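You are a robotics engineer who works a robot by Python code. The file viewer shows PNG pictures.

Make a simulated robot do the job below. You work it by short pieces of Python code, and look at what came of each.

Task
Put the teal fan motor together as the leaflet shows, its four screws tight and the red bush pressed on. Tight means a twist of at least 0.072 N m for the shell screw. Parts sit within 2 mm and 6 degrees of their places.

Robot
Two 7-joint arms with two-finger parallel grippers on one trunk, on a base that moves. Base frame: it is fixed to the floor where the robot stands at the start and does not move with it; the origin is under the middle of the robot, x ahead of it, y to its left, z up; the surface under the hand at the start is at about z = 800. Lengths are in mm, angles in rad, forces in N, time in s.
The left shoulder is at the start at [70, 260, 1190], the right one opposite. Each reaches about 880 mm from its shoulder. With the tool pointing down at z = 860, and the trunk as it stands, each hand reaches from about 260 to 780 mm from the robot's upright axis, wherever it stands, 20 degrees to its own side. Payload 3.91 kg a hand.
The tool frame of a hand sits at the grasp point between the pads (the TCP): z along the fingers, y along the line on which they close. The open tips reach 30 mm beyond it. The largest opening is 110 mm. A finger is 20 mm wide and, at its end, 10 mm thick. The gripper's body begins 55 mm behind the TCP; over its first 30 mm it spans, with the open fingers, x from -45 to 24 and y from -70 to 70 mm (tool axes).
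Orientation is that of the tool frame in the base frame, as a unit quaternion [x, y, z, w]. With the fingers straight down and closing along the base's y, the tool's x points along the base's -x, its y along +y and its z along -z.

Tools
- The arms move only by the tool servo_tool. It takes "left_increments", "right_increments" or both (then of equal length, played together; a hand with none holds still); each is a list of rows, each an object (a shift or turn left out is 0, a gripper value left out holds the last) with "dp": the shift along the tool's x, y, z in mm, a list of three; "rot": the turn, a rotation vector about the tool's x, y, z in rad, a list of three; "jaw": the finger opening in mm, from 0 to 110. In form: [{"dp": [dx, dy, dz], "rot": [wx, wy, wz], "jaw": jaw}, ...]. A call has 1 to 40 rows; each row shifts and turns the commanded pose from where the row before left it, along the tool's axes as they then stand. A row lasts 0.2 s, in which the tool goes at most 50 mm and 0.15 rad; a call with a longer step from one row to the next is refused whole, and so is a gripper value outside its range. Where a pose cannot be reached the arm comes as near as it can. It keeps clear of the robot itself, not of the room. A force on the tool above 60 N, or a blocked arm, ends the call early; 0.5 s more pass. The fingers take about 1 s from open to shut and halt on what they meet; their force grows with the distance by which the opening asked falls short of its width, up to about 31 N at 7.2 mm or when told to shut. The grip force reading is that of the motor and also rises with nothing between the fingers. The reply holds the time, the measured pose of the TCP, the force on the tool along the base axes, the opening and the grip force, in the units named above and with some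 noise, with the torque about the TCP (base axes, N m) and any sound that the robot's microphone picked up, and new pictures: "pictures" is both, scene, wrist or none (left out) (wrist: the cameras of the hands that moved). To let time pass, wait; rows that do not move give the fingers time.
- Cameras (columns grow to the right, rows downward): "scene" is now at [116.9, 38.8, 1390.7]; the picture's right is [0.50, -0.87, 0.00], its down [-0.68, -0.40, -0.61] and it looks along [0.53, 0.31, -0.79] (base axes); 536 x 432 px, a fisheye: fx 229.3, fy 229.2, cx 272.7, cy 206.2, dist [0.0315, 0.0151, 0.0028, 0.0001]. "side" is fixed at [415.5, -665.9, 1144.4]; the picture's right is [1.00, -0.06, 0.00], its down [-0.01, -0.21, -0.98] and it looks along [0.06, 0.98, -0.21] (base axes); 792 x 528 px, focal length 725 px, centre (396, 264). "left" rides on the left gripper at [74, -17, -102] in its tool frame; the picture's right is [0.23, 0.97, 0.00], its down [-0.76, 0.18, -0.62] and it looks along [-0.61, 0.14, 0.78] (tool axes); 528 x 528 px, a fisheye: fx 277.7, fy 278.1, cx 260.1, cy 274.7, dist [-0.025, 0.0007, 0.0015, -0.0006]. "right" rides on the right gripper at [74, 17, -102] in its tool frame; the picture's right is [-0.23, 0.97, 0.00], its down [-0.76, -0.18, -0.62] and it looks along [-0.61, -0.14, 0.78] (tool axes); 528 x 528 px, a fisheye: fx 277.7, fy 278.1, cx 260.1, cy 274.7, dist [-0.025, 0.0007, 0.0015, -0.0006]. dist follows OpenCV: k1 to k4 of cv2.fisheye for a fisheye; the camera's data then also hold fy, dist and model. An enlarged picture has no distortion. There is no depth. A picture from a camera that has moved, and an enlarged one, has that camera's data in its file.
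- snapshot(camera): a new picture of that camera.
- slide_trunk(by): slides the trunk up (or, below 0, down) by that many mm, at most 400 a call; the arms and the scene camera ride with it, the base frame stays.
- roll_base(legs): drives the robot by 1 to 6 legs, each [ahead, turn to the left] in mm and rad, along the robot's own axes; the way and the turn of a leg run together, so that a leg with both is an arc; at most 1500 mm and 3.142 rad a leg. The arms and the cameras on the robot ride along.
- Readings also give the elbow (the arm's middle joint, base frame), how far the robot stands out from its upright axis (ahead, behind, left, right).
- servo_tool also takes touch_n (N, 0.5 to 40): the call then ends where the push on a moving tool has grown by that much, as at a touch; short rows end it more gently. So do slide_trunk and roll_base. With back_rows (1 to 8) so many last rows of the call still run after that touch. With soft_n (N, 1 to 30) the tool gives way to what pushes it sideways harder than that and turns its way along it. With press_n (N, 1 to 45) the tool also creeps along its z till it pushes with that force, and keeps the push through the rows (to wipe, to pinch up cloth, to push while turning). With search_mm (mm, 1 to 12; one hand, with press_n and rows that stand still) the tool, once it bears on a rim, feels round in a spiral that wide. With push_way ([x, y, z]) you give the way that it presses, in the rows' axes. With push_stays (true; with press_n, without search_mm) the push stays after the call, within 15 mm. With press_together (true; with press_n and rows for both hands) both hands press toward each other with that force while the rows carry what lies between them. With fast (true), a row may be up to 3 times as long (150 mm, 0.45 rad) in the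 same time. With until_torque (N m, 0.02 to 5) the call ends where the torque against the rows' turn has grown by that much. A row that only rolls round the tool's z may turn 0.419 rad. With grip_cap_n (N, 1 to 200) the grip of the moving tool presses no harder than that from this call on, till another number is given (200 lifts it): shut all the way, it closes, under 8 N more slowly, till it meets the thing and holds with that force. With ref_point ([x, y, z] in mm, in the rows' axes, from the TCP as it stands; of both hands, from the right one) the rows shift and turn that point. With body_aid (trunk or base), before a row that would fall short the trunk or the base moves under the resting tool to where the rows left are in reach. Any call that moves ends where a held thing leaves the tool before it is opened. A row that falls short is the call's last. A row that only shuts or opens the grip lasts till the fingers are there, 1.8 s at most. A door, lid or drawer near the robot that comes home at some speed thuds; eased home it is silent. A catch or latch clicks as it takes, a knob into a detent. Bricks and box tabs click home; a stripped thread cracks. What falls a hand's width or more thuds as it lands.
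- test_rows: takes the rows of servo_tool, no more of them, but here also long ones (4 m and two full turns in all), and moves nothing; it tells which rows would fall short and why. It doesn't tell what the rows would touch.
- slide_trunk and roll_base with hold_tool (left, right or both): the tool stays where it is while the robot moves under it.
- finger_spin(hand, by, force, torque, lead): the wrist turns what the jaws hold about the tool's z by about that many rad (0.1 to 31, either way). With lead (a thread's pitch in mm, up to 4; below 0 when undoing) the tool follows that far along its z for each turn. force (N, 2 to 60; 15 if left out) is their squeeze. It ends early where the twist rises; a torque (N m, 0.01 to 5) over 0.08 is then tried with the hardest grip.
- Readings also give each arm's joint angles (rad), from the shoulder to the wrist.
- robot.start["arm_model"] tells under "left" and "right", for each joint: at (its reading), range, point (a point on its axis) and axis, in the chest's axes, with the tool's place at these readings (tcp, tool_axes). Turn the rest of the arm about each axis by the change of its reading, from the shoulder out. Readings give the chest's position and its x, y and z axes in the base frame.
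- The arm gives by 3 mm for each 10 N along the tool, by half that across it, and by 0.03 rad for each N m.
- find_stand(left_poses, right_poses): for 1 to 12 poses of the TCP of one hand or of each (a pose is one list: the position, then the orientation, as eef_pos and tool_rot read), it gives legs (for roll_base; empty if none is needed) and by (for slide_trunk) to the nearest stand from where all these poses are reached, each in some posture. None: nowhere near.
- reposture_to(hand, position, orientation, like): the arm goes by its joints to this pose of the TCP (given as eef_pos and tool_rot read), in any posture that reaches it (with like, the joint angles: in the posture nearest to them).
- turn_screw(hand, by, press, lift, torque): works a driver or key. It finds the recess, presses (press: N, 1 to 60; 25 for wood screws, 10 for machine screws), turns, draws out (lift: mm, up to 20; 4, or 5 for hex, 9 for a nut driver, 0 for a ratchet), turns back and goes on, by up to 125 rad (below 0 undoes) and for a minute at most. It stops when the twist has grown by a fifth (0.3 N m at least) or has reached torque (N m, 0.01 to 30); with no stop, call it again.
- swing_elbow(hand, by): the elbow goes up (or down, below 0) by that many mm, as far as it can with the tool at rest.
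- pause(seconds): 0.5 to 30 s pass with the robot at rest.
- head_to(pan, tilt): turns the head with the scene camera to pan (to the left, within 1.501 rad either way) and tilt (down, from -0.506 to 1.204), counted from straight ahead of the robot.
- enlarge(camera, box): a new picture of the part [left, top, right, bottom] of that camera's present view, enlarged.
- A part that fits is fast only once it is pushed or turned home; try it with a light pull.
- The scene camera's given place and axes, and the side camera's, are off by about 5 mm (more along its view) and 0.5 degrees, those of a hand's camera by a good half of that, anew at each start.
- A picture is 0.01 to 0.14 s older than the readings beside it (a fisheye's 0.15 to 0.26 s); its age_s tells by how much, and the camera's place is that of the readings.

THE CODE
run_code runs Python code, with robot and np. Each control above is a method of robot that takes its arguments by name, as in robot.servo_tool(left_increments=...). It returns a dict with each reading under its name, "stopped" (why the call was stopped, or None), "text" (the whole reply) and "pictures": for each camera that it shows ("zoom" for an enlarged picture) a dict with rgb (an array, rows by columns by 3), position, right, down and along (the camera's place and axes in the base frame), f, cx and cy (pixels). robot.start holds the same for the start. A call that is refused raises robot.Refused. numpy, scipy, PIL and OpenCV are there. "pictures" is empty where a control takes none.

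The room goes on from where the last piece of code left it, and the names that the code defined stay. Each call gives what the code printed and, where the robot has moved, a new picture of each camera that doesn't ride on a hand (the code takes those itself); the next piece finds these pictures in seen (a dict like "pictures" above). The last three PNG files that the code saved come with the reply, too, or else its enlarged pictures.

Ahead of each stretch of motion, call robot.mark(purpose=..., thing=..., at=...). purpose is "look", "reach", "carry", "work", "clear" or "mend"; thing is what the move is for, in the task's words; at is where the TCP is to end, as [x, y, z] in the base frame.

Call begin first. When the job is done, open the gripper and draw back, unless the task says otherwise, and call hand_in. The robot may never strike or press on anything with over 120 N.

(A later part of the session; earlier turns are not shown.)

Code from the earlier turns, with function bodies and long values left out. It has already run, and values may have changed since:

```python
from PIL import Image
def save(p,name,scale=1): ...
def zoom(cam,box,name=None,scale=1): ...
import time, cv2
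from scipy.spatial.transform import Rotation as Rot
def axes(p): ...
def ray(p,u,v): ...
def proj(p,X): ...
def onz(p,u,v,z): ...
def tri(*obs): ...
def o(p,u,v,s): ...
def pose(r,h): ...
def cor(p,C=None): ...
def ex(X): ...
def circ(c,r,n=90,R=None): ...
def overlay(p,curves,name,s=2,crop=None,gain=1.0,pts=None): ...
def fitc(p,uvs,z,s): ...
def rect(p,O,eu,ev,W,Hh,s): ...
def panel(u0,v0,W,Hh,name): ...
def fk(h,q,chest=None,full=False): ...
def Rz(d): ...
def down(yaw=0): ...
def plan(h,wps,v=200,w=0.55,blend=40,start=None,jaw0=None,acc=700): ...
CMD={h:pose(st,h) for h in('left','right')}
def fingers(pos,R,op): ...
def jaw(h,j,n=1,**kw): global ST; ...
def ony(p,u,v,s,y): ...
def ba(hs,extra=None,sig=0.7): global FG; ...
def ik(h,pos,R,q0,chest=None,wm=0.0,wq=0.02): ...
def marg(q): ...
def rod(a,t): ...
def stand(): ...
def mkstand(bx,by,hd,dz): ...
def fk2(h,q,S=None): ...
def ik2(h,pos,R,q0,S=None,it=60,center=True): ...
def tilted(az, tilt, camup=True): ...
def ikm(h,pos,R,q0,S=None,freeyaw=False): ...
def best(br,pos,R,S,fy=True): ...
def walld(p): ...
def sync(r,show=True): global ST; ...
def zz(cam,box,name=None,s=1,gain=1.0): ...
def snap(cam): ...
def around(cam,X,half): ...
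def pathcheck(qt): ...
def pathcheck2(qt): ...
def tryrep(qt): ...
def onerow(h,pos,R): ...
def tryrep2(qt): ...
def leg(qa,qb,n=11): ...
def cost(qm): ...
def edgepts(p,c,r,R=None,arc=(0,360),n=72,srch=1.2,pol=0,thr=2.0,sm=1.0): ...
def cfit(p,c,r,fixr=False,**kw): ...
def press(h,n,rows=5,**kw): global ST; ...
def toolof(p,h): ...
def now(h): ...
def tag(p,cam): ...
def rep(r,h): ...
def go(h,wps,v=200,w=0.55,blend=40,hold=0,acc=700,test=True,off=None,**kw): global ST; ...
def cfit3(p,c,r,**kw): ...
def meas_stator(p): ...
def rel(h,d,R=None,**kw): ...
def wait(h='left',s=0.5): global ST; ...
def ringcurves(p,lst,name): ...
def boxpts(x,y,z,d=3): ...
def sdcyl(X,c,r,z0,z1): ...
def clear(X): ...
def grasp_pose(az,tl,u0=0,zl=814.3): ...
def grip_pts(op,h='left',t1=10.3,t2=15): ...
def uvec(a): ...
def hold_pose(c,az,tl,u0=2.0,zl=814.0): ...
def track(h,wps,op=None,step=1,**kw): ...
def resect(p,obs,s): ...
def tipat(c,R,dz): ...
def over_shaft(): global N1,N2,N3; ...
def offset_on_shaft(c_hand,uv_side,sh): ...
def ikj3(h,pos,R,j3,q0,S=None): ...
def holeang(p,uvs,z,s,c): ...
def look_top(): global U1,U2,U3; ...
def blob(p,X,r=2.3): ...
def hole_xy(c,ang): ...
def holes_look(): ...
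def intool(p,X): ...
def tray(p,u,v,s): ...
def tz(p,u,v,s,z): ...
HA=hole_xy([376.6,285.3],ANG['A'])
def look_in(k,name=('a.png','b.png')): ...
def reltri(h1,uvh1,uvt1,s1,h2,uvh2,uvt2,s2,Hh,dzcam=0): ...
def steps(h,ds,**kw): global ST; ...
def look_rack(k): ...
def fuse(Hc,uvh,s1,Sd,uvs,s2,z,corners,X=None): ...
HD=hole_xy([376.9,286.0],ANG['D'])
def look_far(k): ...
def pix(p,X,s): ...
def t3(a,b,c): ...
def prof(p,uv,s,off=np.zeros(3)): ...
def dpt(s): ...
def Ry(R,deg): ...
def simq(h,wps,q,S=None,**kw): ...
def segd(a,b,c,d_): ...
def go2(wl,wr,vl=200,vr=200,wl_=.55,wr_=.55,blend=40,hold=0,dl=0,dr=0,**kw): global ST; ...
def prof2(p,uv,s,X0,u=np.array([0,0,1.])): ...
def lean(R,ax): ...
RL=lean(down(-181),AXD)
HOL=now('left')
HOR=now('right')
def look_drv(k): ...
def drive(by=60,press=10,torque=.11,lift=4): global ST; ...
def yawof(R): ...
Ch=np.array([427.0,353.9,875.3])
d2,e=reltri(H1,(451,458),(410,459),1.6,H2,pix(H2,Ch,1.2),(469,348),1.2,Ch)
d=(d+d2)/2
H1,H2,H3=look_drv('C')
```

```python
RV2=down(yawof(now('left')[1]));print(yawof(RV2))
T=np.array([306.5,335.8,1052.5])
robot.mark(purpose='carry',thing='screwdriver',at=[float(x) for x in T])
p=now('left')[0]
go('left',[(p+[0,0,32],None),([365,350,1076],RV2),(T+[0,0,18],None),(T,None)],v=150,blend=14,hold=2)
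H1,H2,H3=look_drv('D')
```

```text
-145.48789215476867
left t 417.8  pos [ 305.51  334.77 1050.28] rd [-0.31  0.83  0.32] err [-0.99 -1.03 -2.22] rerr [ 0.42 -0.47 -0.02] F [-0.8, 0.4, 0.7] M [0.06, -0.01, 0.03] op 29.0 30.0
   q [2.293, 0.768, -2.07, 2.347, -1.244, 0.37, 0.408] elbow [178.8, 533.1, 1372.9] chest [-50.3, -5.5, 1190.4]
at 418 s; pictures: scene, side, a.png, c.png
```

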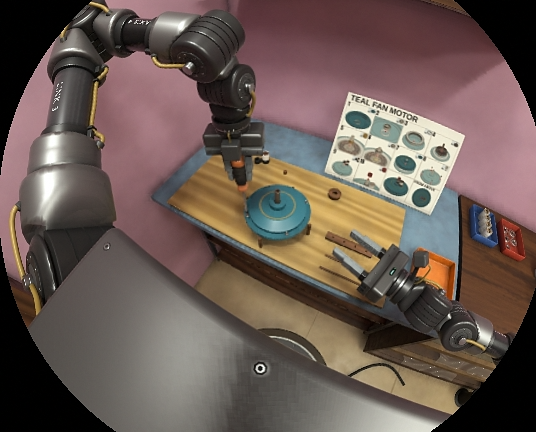

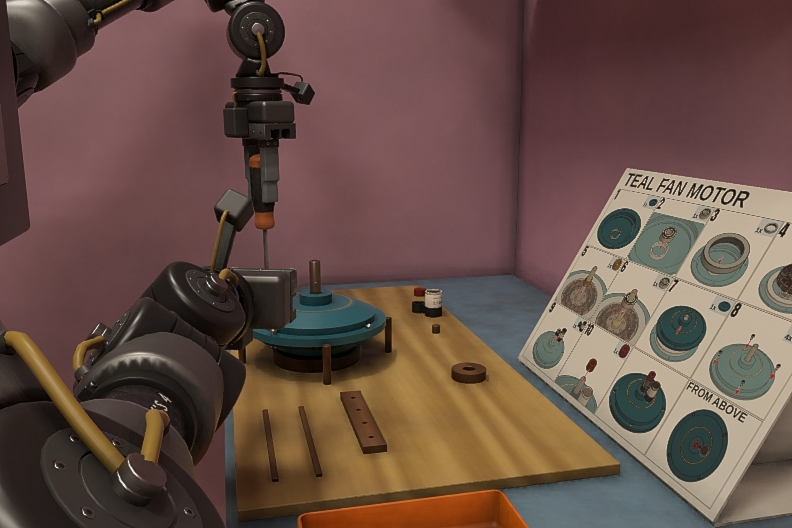

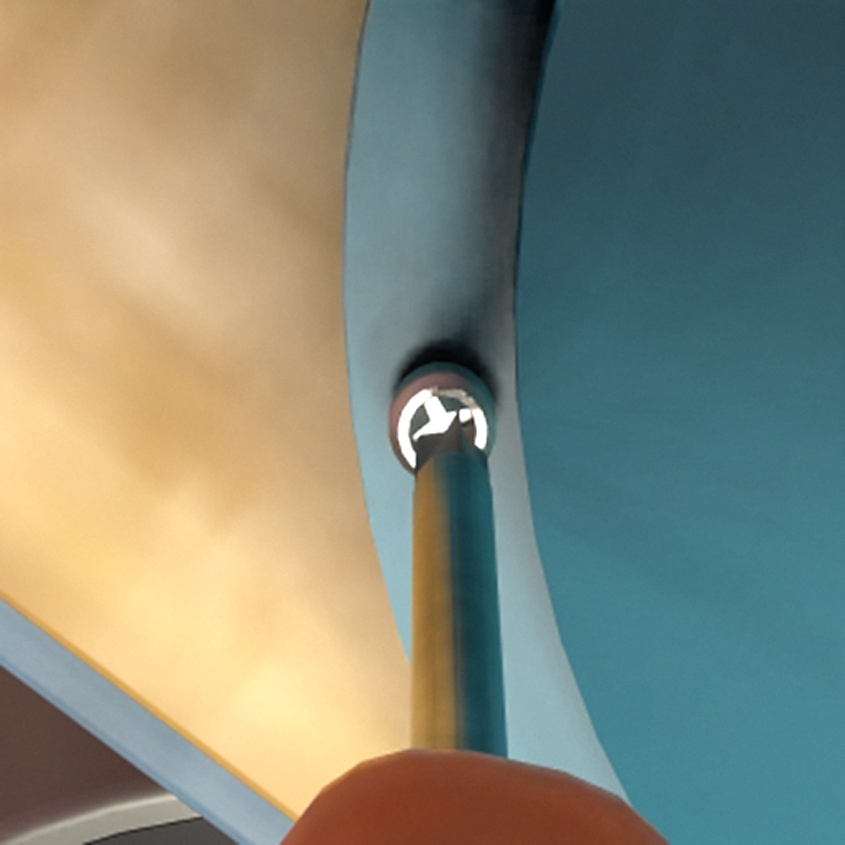

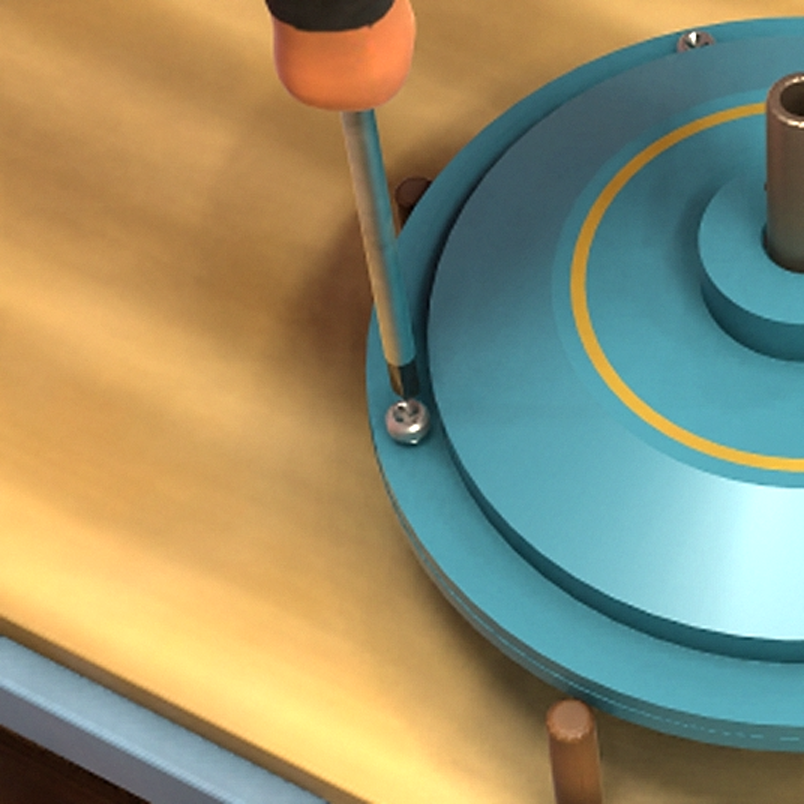

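```python
d,e=reltri(H1,(443,432),(452,441),1.6,H3,(407,412),(405,397),1.5,np.array([306,334.5,875.3]));print(d,e)
assert np.hypot(*d[:2])<1.6
robot.mark(purpose='work',thing='screw D',at=[306,335,1041])
r=drive(torque=.12)
H1,H2,H3=look_drv('D')
```

```text
[0.63 0.1  4.7 ] [0.3, 0.3]
left t 472.5  pos [ 305.27  336.   1047.24] rd [-0.47 -0.5  -0.44] err [-1.23  0.2  -5.26] rerr [   0.57   -0.03 -152.86] F [-0.1, 0.6, -1.3] M [-0.01, -0.01, 0.0] op 29.0 31.4
   q [2.192, 0.803, -1.929, 2.347, -1.347, 0.367, -2.264] elbow [185.0, 541.8, 1345.2] chest [-50.0, -5.7, 1189.9]
   >> turned: 12.182
None
at 473 s; pictures: scene, side, a.png, c.png
```

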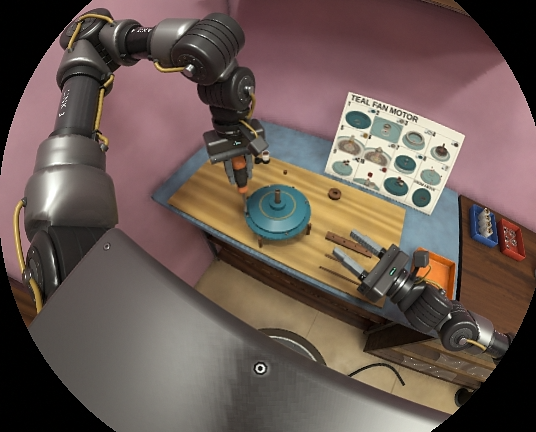

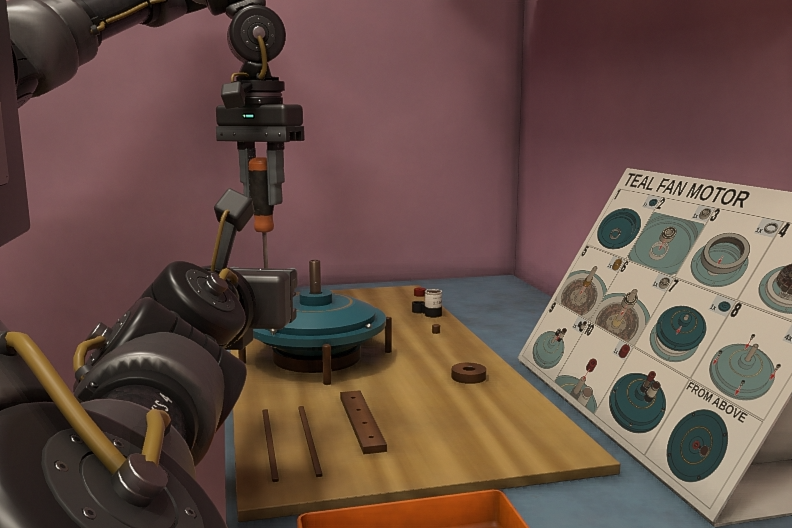

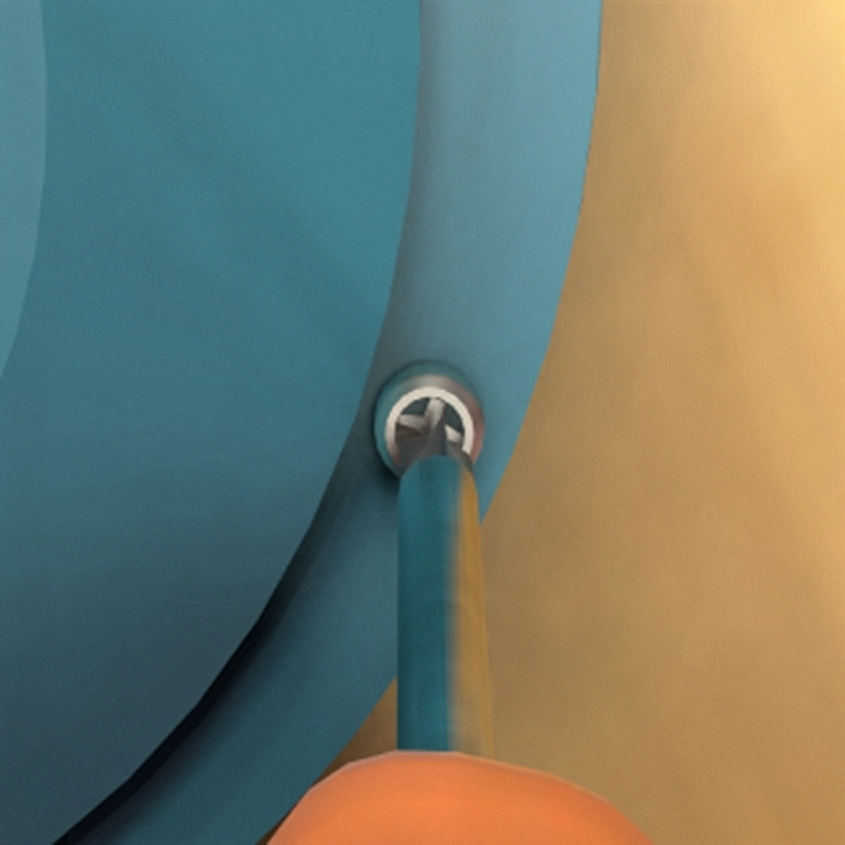

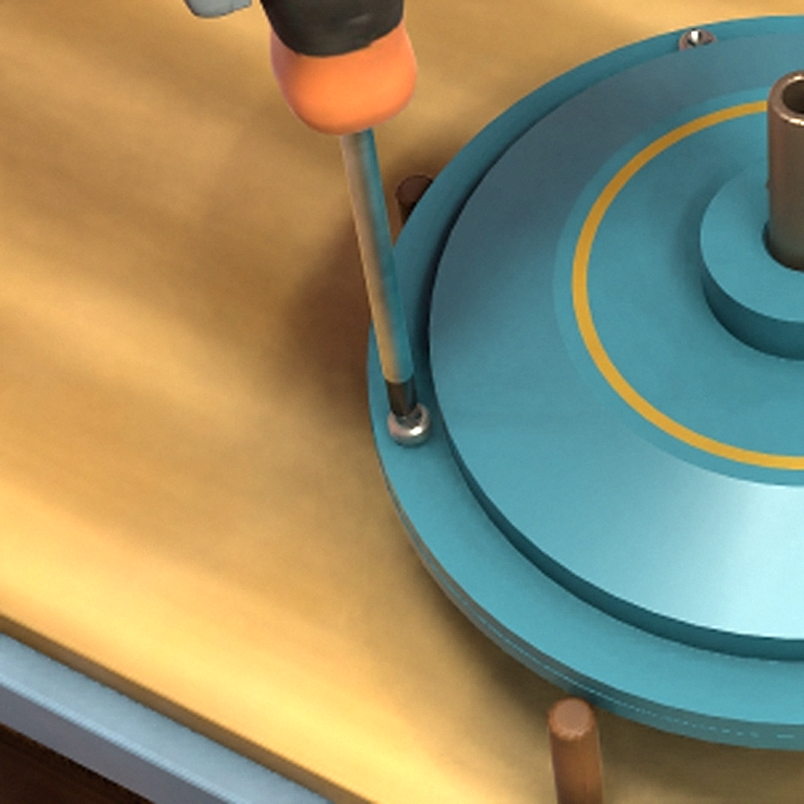

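```python
r=drive(torque=.12)
H1,H2,H3=look_drv('D')
```

```text
left t 518.1 STOP pos [ 305.48  335.81 1040.04] rd [-0.28 -2.11  0.26] err [ 0.21 -0.19 -7.19] rerr [ -1.21  -1.07 173.9 ] F [0.2, 0.2, 0.6] M [0.03, 0.02, -0.1] op 29.0 30.9
   q [2.258, 0.771, -2.039, 2.353, -1.265, 0.354, 0.784] elbow [184.8, 533.7, 1358.8] chest [-48.4, -6.7, 1184.7]
   >> turned: 12.846
   >> stopped: the twist has grown
the twist has grown
at 518 s; pictures: scene, side, a.png, c.png
```

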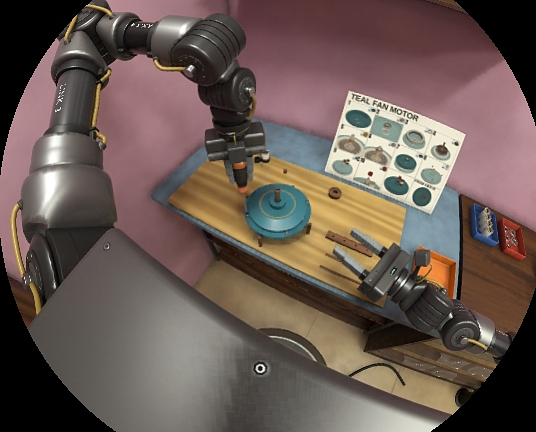

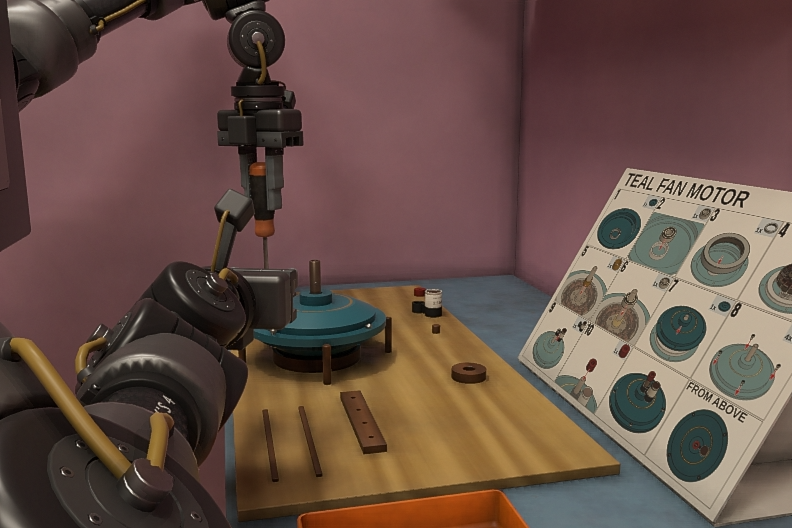

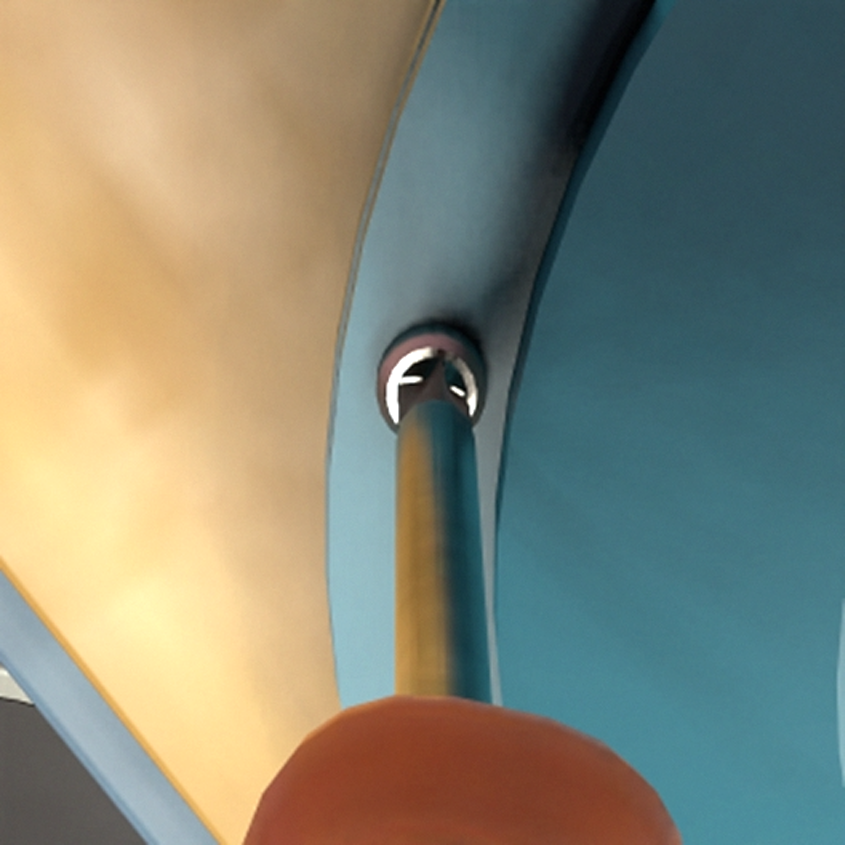

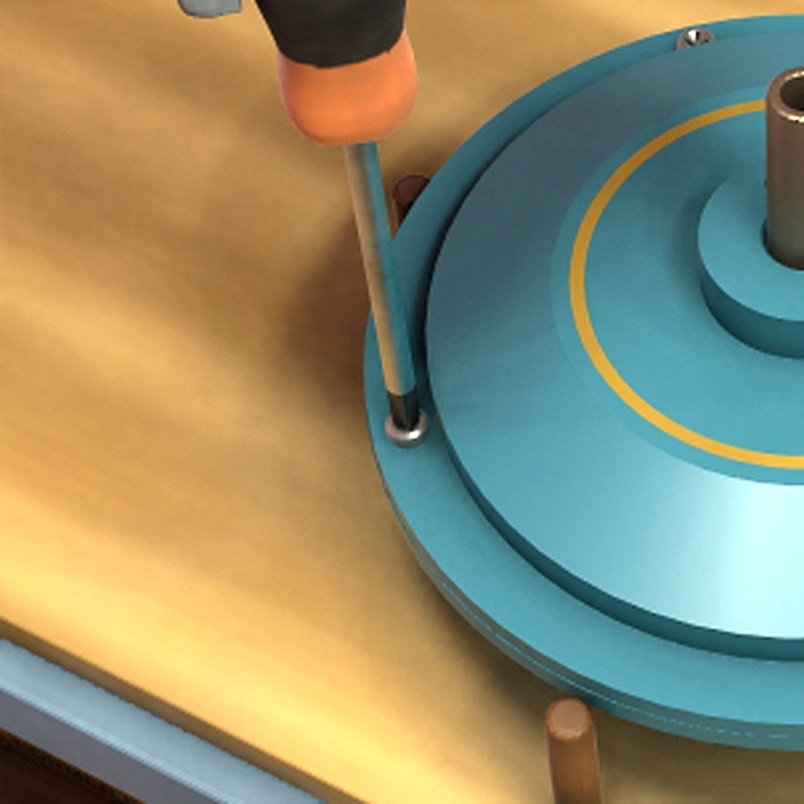

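```python
for i in range(3):
    r=robot.pause(seconds=.5);print(r['left_moment'],r['left_force'],r['left_joint angles'][6])
```

```text
[-0.02, 0.01, -0.04] [0.2, -0.7, 0.1] 0.782
[-0.02, 0.01, -0.09] [-0.2, 0.4, 0.8] 0.782
[0.0, -0.01, -0.05] [0.7, -0.1, 1.3] 0.782
at 520 s; pictures: scene, side
```

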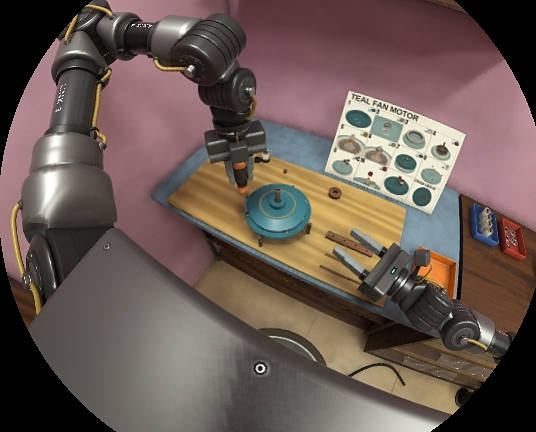

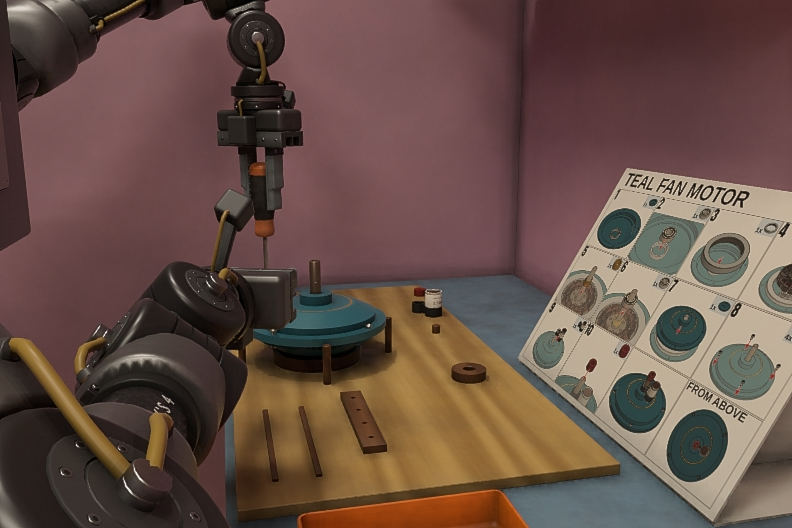

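```python
y0=yawof(now('left')[1]);A0_=zz('left',around('left',HD+[0,0,4],14),'b.png',1.2,1.6)
r=robot.servo_tool(left_increments=[{'dp':[0,0,0]}]*3+[{'rot':[0,0,.02]}]*22,press_n=10,until_torque=.17);ST=r;rep(r,'left');CMD['left']=now('left')
print(y0,yawof(now('left')[1]))
H1b=zz('left',around('left',HD+[0,0,4],14),'a.png',1.2,1.6)
```

```text
left t 523.1 STOP pos [ 306.02  332.87 1040.82] rd [-0.42  0.13 -1.62] err [ 0.54 -2.93  0.77] rerr [  0.04   0.2  -11.76] F [-0.1, -0.8, 0.6] M [-0.02, -0.02, 0.06] op 29.0 30.7
   q [2.25, 0.77, -2.025, 2.353, -1.278, 0.354, 0.583] elbow [185.5, 533.0, 1355.7] chest [-48.4, -6.8, 1184.6]
   >> stopped in row 15 (left hand): the torque grew by the amount asked; the commanded pose is now the measured one
-124.48711903090947 -136.21050075026818
at 523 s; pictures: scene, side, b.png, a.png
```

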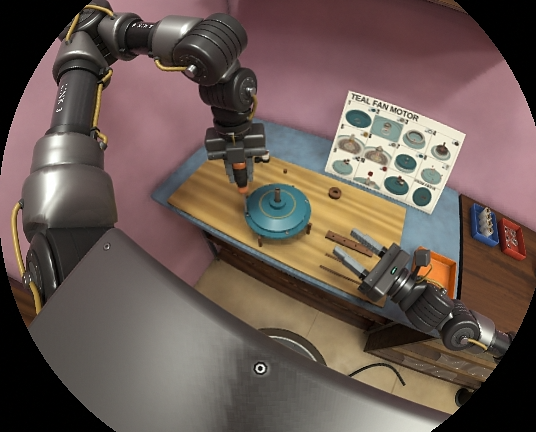

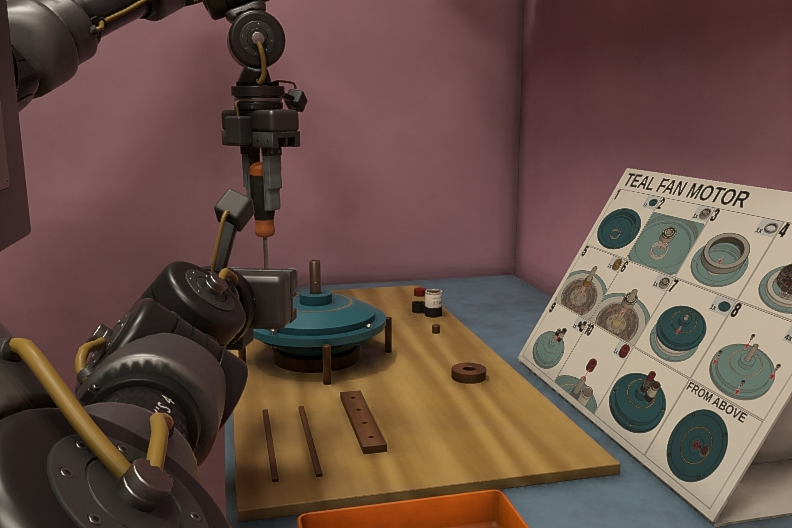

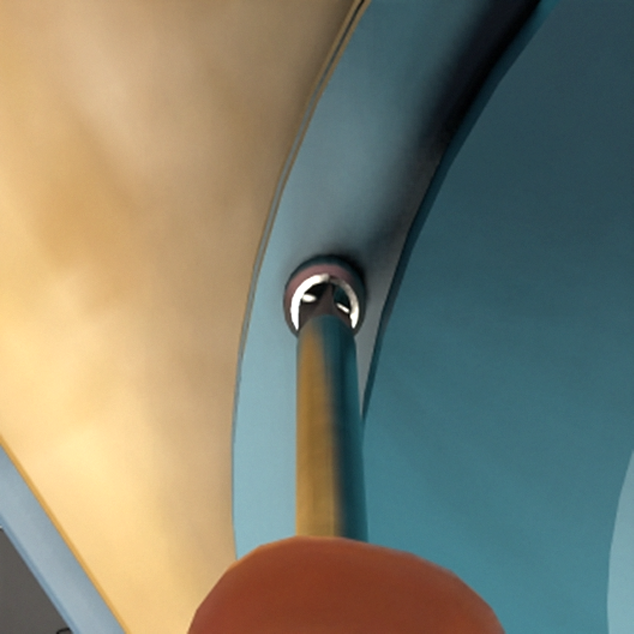

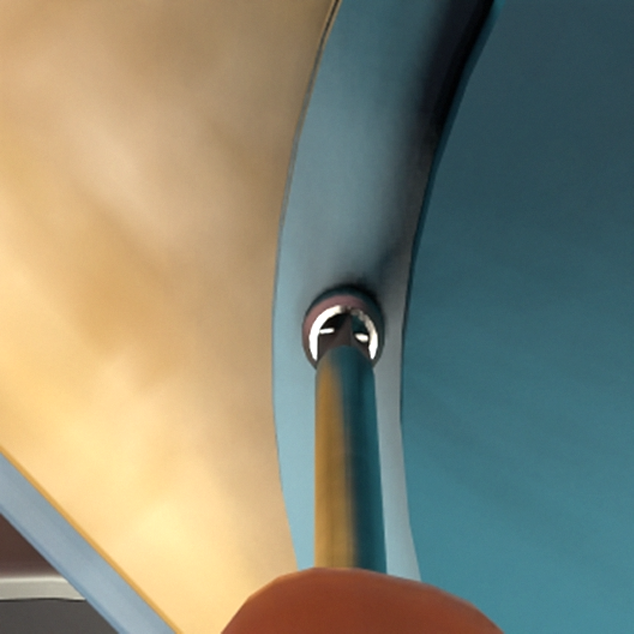

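```python
RV2=down(yawof(now('left')[1]))
T=np.array([326.3,215.2,1052.5])
robot.mark(purpose='carry',thing='screwdriver',at=[float(x) for x in T])
p=now('left')[0]
go('left',[(p+[0,0,32],None),([312,275,1076],RV2),(T+[0,0,18],None),(T,None)],v=150,blend=14,hold=2)
H1,H2,H3=look_drv('A')
H2=zz('side',around('side',HA+[0,0,12],18),'b.png',1,2.0)
```

```text
left t 525.1  pos [ 325.94  218.24 1050.58] rd [-1.64  0.26 -0.08] err [-0.36  3.04 -1.92] rerr [ 0.43 -0.06 -0.07] F [0.3, 0.2, -0.6] M [-0.01, 0.03, -0.01] op 29.0 31.0
   q [2.236, 0.442, -1.96, 2.286, -1.122, 0.394, 0.871] elbow [249.2, 435.6, 1399.2] chest [-48.5, -6.3, 1184.7]
at 525 s; pictures: scene, side, a.png, c.png, b.png
```

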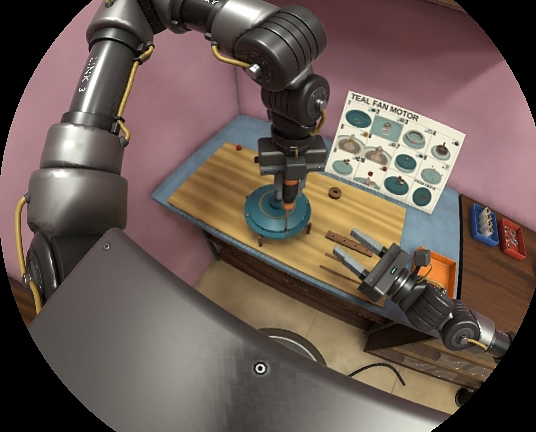

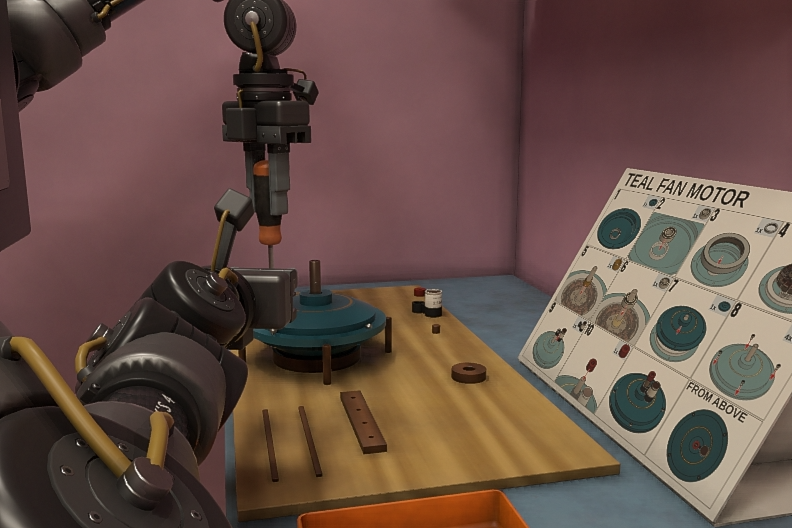

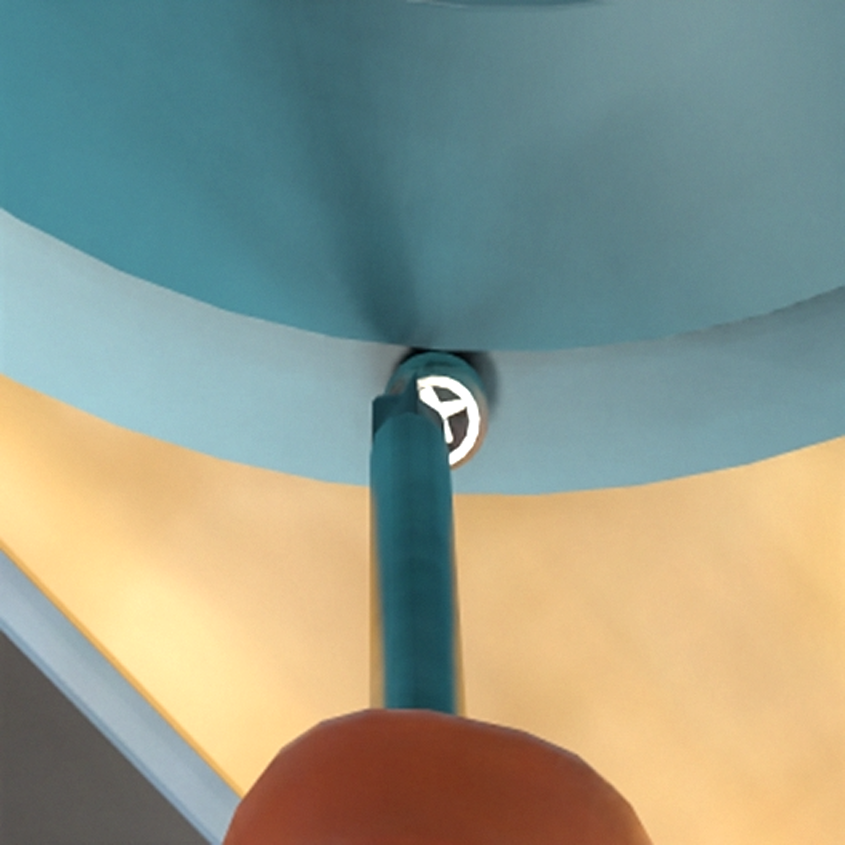

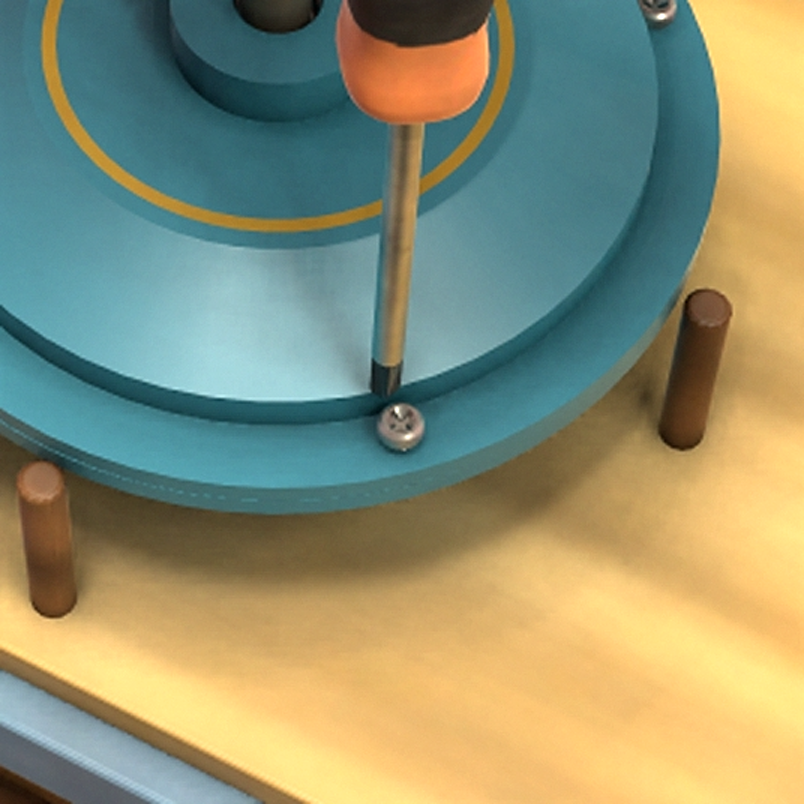

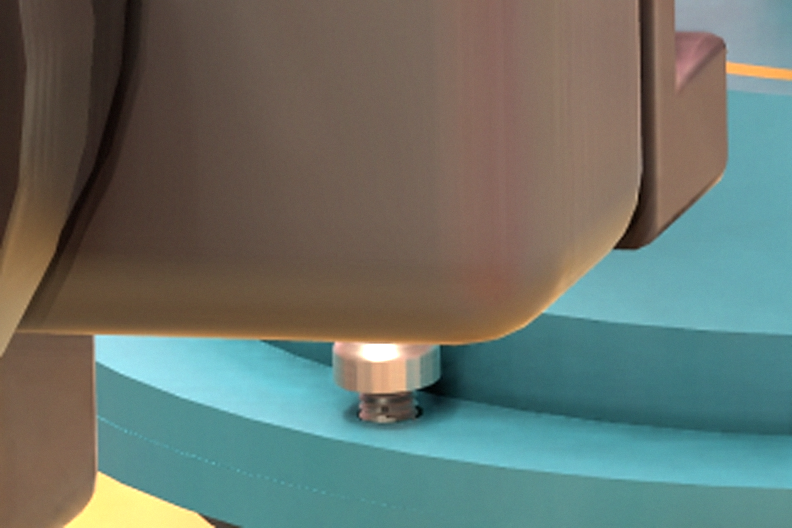

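```python
d,e=reltri(H1,(435,421),(409,404),1.6,H3,(401,419),(385,398),1.5,np.array([325.8,213.8,875.3]));print(d,e)
assert np.hypot(*d[:2])<5 and 1<d[2]<9
robot.mark(purpose='work',thing='screw A',at=[326,215,1041])
rel('left',[-d[0],-d[1],4.5-d[2]],v=40,hold=2)
H1,H2,H3=look_drv('A')
```

```text
[-0.49  3.56  4.95] [0.13, 0.13]
left t 526.0  pos [ 326.37  214.43 1049.96] rd [-2.17  0.17 -0.06] err [-0.07 -0.25 -0.17] rerr [ 0.47 -0.03 -0.09] F [0.0, 0.0, -0.7] M [0.0, -0.01, 0.0] op 29.0 30.7
   q [2.232, 0.431, -1.955, 2.283, -1.121, 0.394, 0.88] elbow [252.4, 427.6, 1393.6] chest [-48.6, -6.6, 1184.7]
at 526 s; pictures: scene, side, a.png, c.png
```

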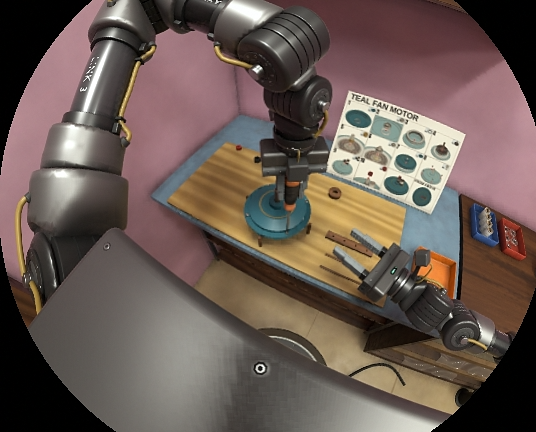

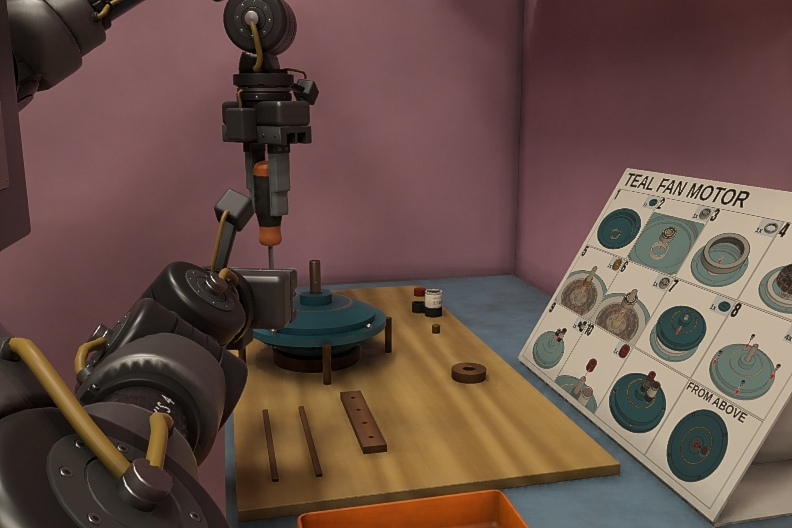

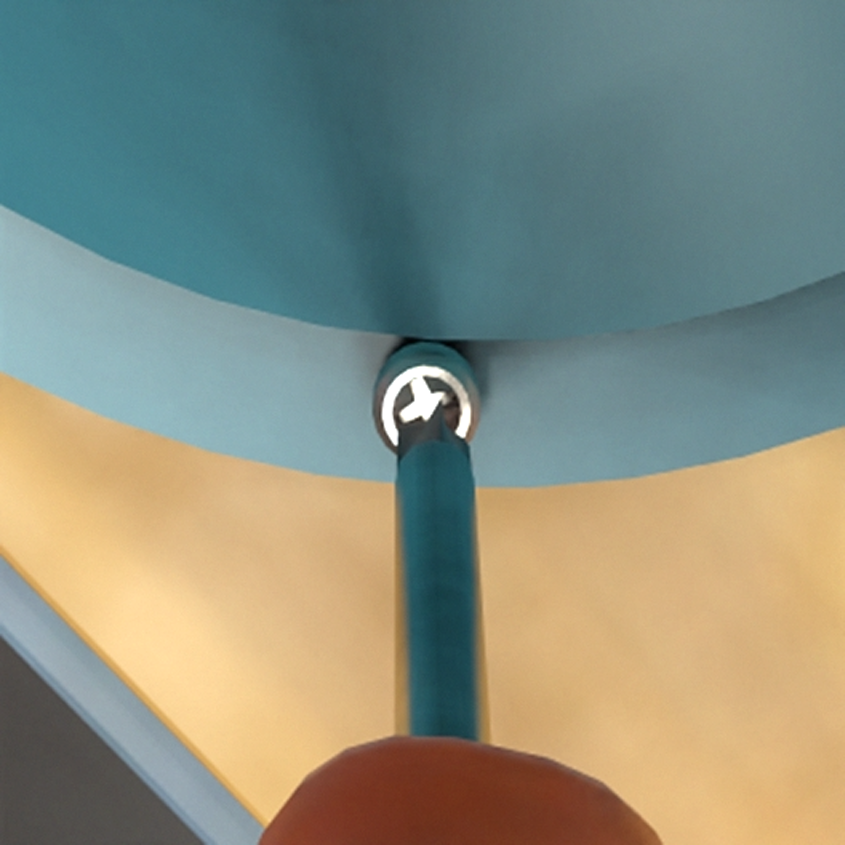

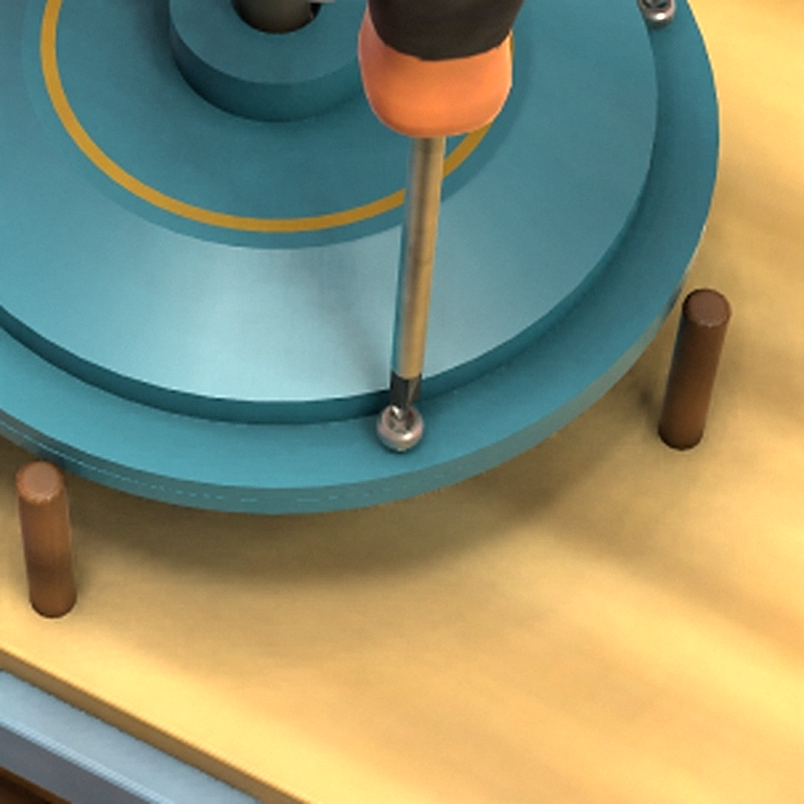

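```python
r=drive(torque=.12)
zz('side',around('side',HA+[0,0,12],18),'c.png',1,2.0)
last=r['text'].strip().split('\n')[-1]
if r['stopped'] is None and last.startswith('turned') and 10<r['turned']<14 and 1044<r['left_eef_pos'][2]<1050:
    r=drive(torque=.12)
H1=zz('left',around('left',HA+[0,0,4],14),'a.png',1.2,1.6)
H2=zz('side',around('side',HA+[0,0,12],18),'b.png',1,2.0)
```

```text
left t 581.2  pos [ 324.95  216.   1047.11] rd [-0.05 -0.1   1.19] err [-1.48  1.31 -3.02] rerr [  -0.06    0.44 -171.67] F [1.1, 0.1, -1.6] M [0.02, 0.0, 0.03] op 29.0 30.5
   q [2.096, 0.471, -1.759, 2.281, -1.307, 0.391, -2.124] elbow [268.5, 448.0, 1353.7] chest [-48.9, -8.3, 1183.6]
   >> turned: 11.327
None
left t 629.3 STOP pos [ 325.31  214.68 1039.61] rd [0.09 0.72 1.19] err [ 0.36 -1.32 -7.5 ] rerr [ 0.13 -0.09 96.71] F [-1.2, -0.6, 0.2] M [-0.09, 0.1, -0.02] op 29.0 30.7
   q [2.094, 0.468, -1.787, 2.279, -1.285, 0.375, -0.438] elbow [270.0, 445.8, 1350.9] chest [-48.9, -8.0, 1183.3]
   >> turned: 14.434
   >> stopped: the twist has grown
the twist has grown
at 629 s; pictures: scene, side, c.png, a.png, b.png
```

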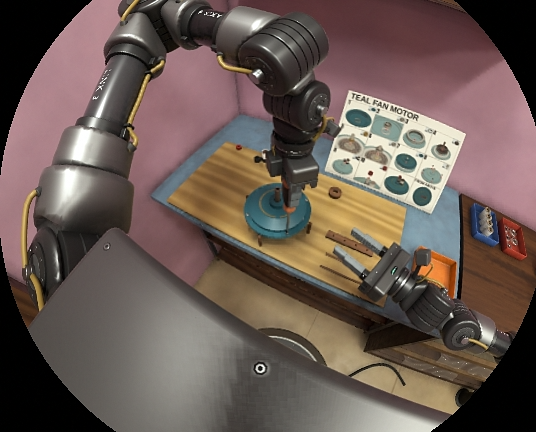

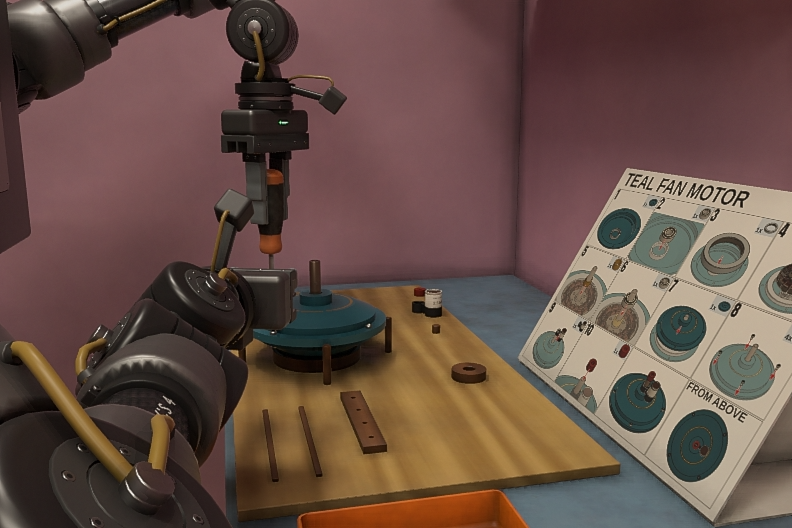

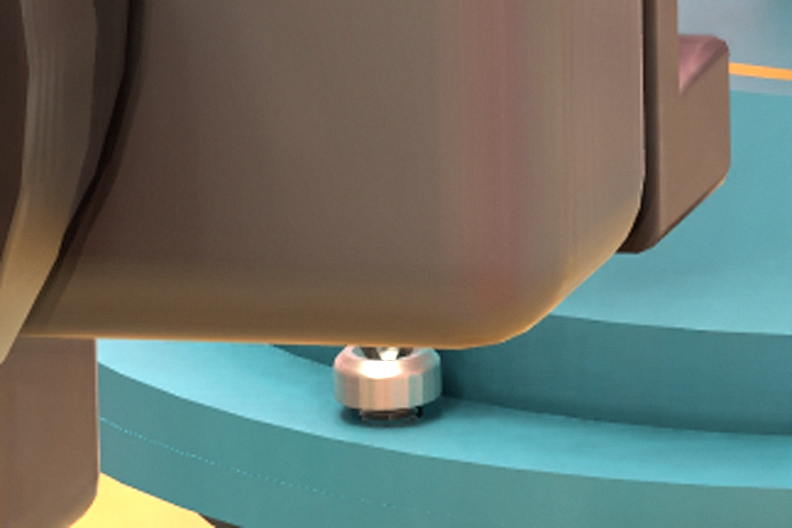

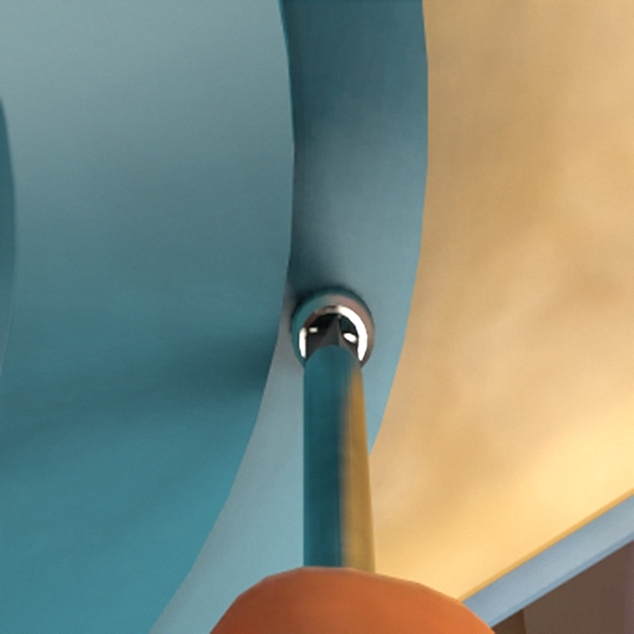

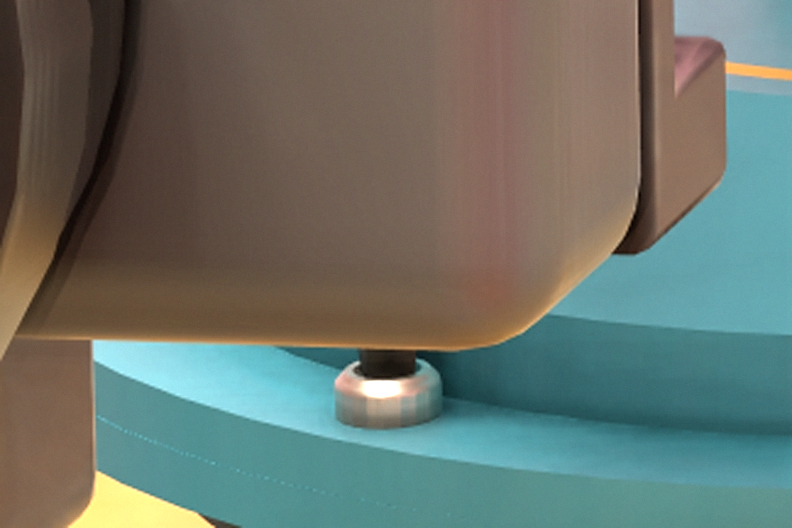

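```python
pr,Rr=now('right');print(pr,HOR[0],np.degrees(Rot.from_matrix(Rr@HOR[1].T).as_rotvec()))
T=HOL[0]+(pr-HOR[0])*.6+[0,-.5,0]
robot.mark(purpose='carry',thing='screwdriver',at=[float(x) for x in T])
p=now('left')[0]
go('left',[(p+[0,0,26],None),([335,160,1058],down(-190)),(T+42*uvec(80)+[0,0,1],RL),(T,None)],v=140,blend=14,hold=2)
E3=snap('right');Image.fromarray(cv2.resize(E3['rgb'][20:340,120:340],None,fx=3,fy=3,interpolation=cv2.INTER_CUBIC)).save('a.png')
F3b=zz('left',[160,150,360,350],'b.png',1.8,1.4)
```

```text
[326.42  50.28 973.64] [324.77  51.02 972.75] [0.11 0.03 0.06]
left t 631.9  pos [ 332.57   76.57 1032.04] rd [-0.37 -0.07  1.06] err [ 0.75 -0.03 -1.34] rerr [ 0.07 -0.28 -0.26] F [1.3, -0.2, -0.1] M [0.02, 0.04, 0.01] op 29.0 31.3
   q [2.063, 0.094, -1.758, 2.098, -1.19, 0.349, 0.298] elbow [317.5, 311.5, 1363.7] chest [-48.4, -7.6, 1189.5]
at 632 s; pictures: scene, side, a.png, b.png
```

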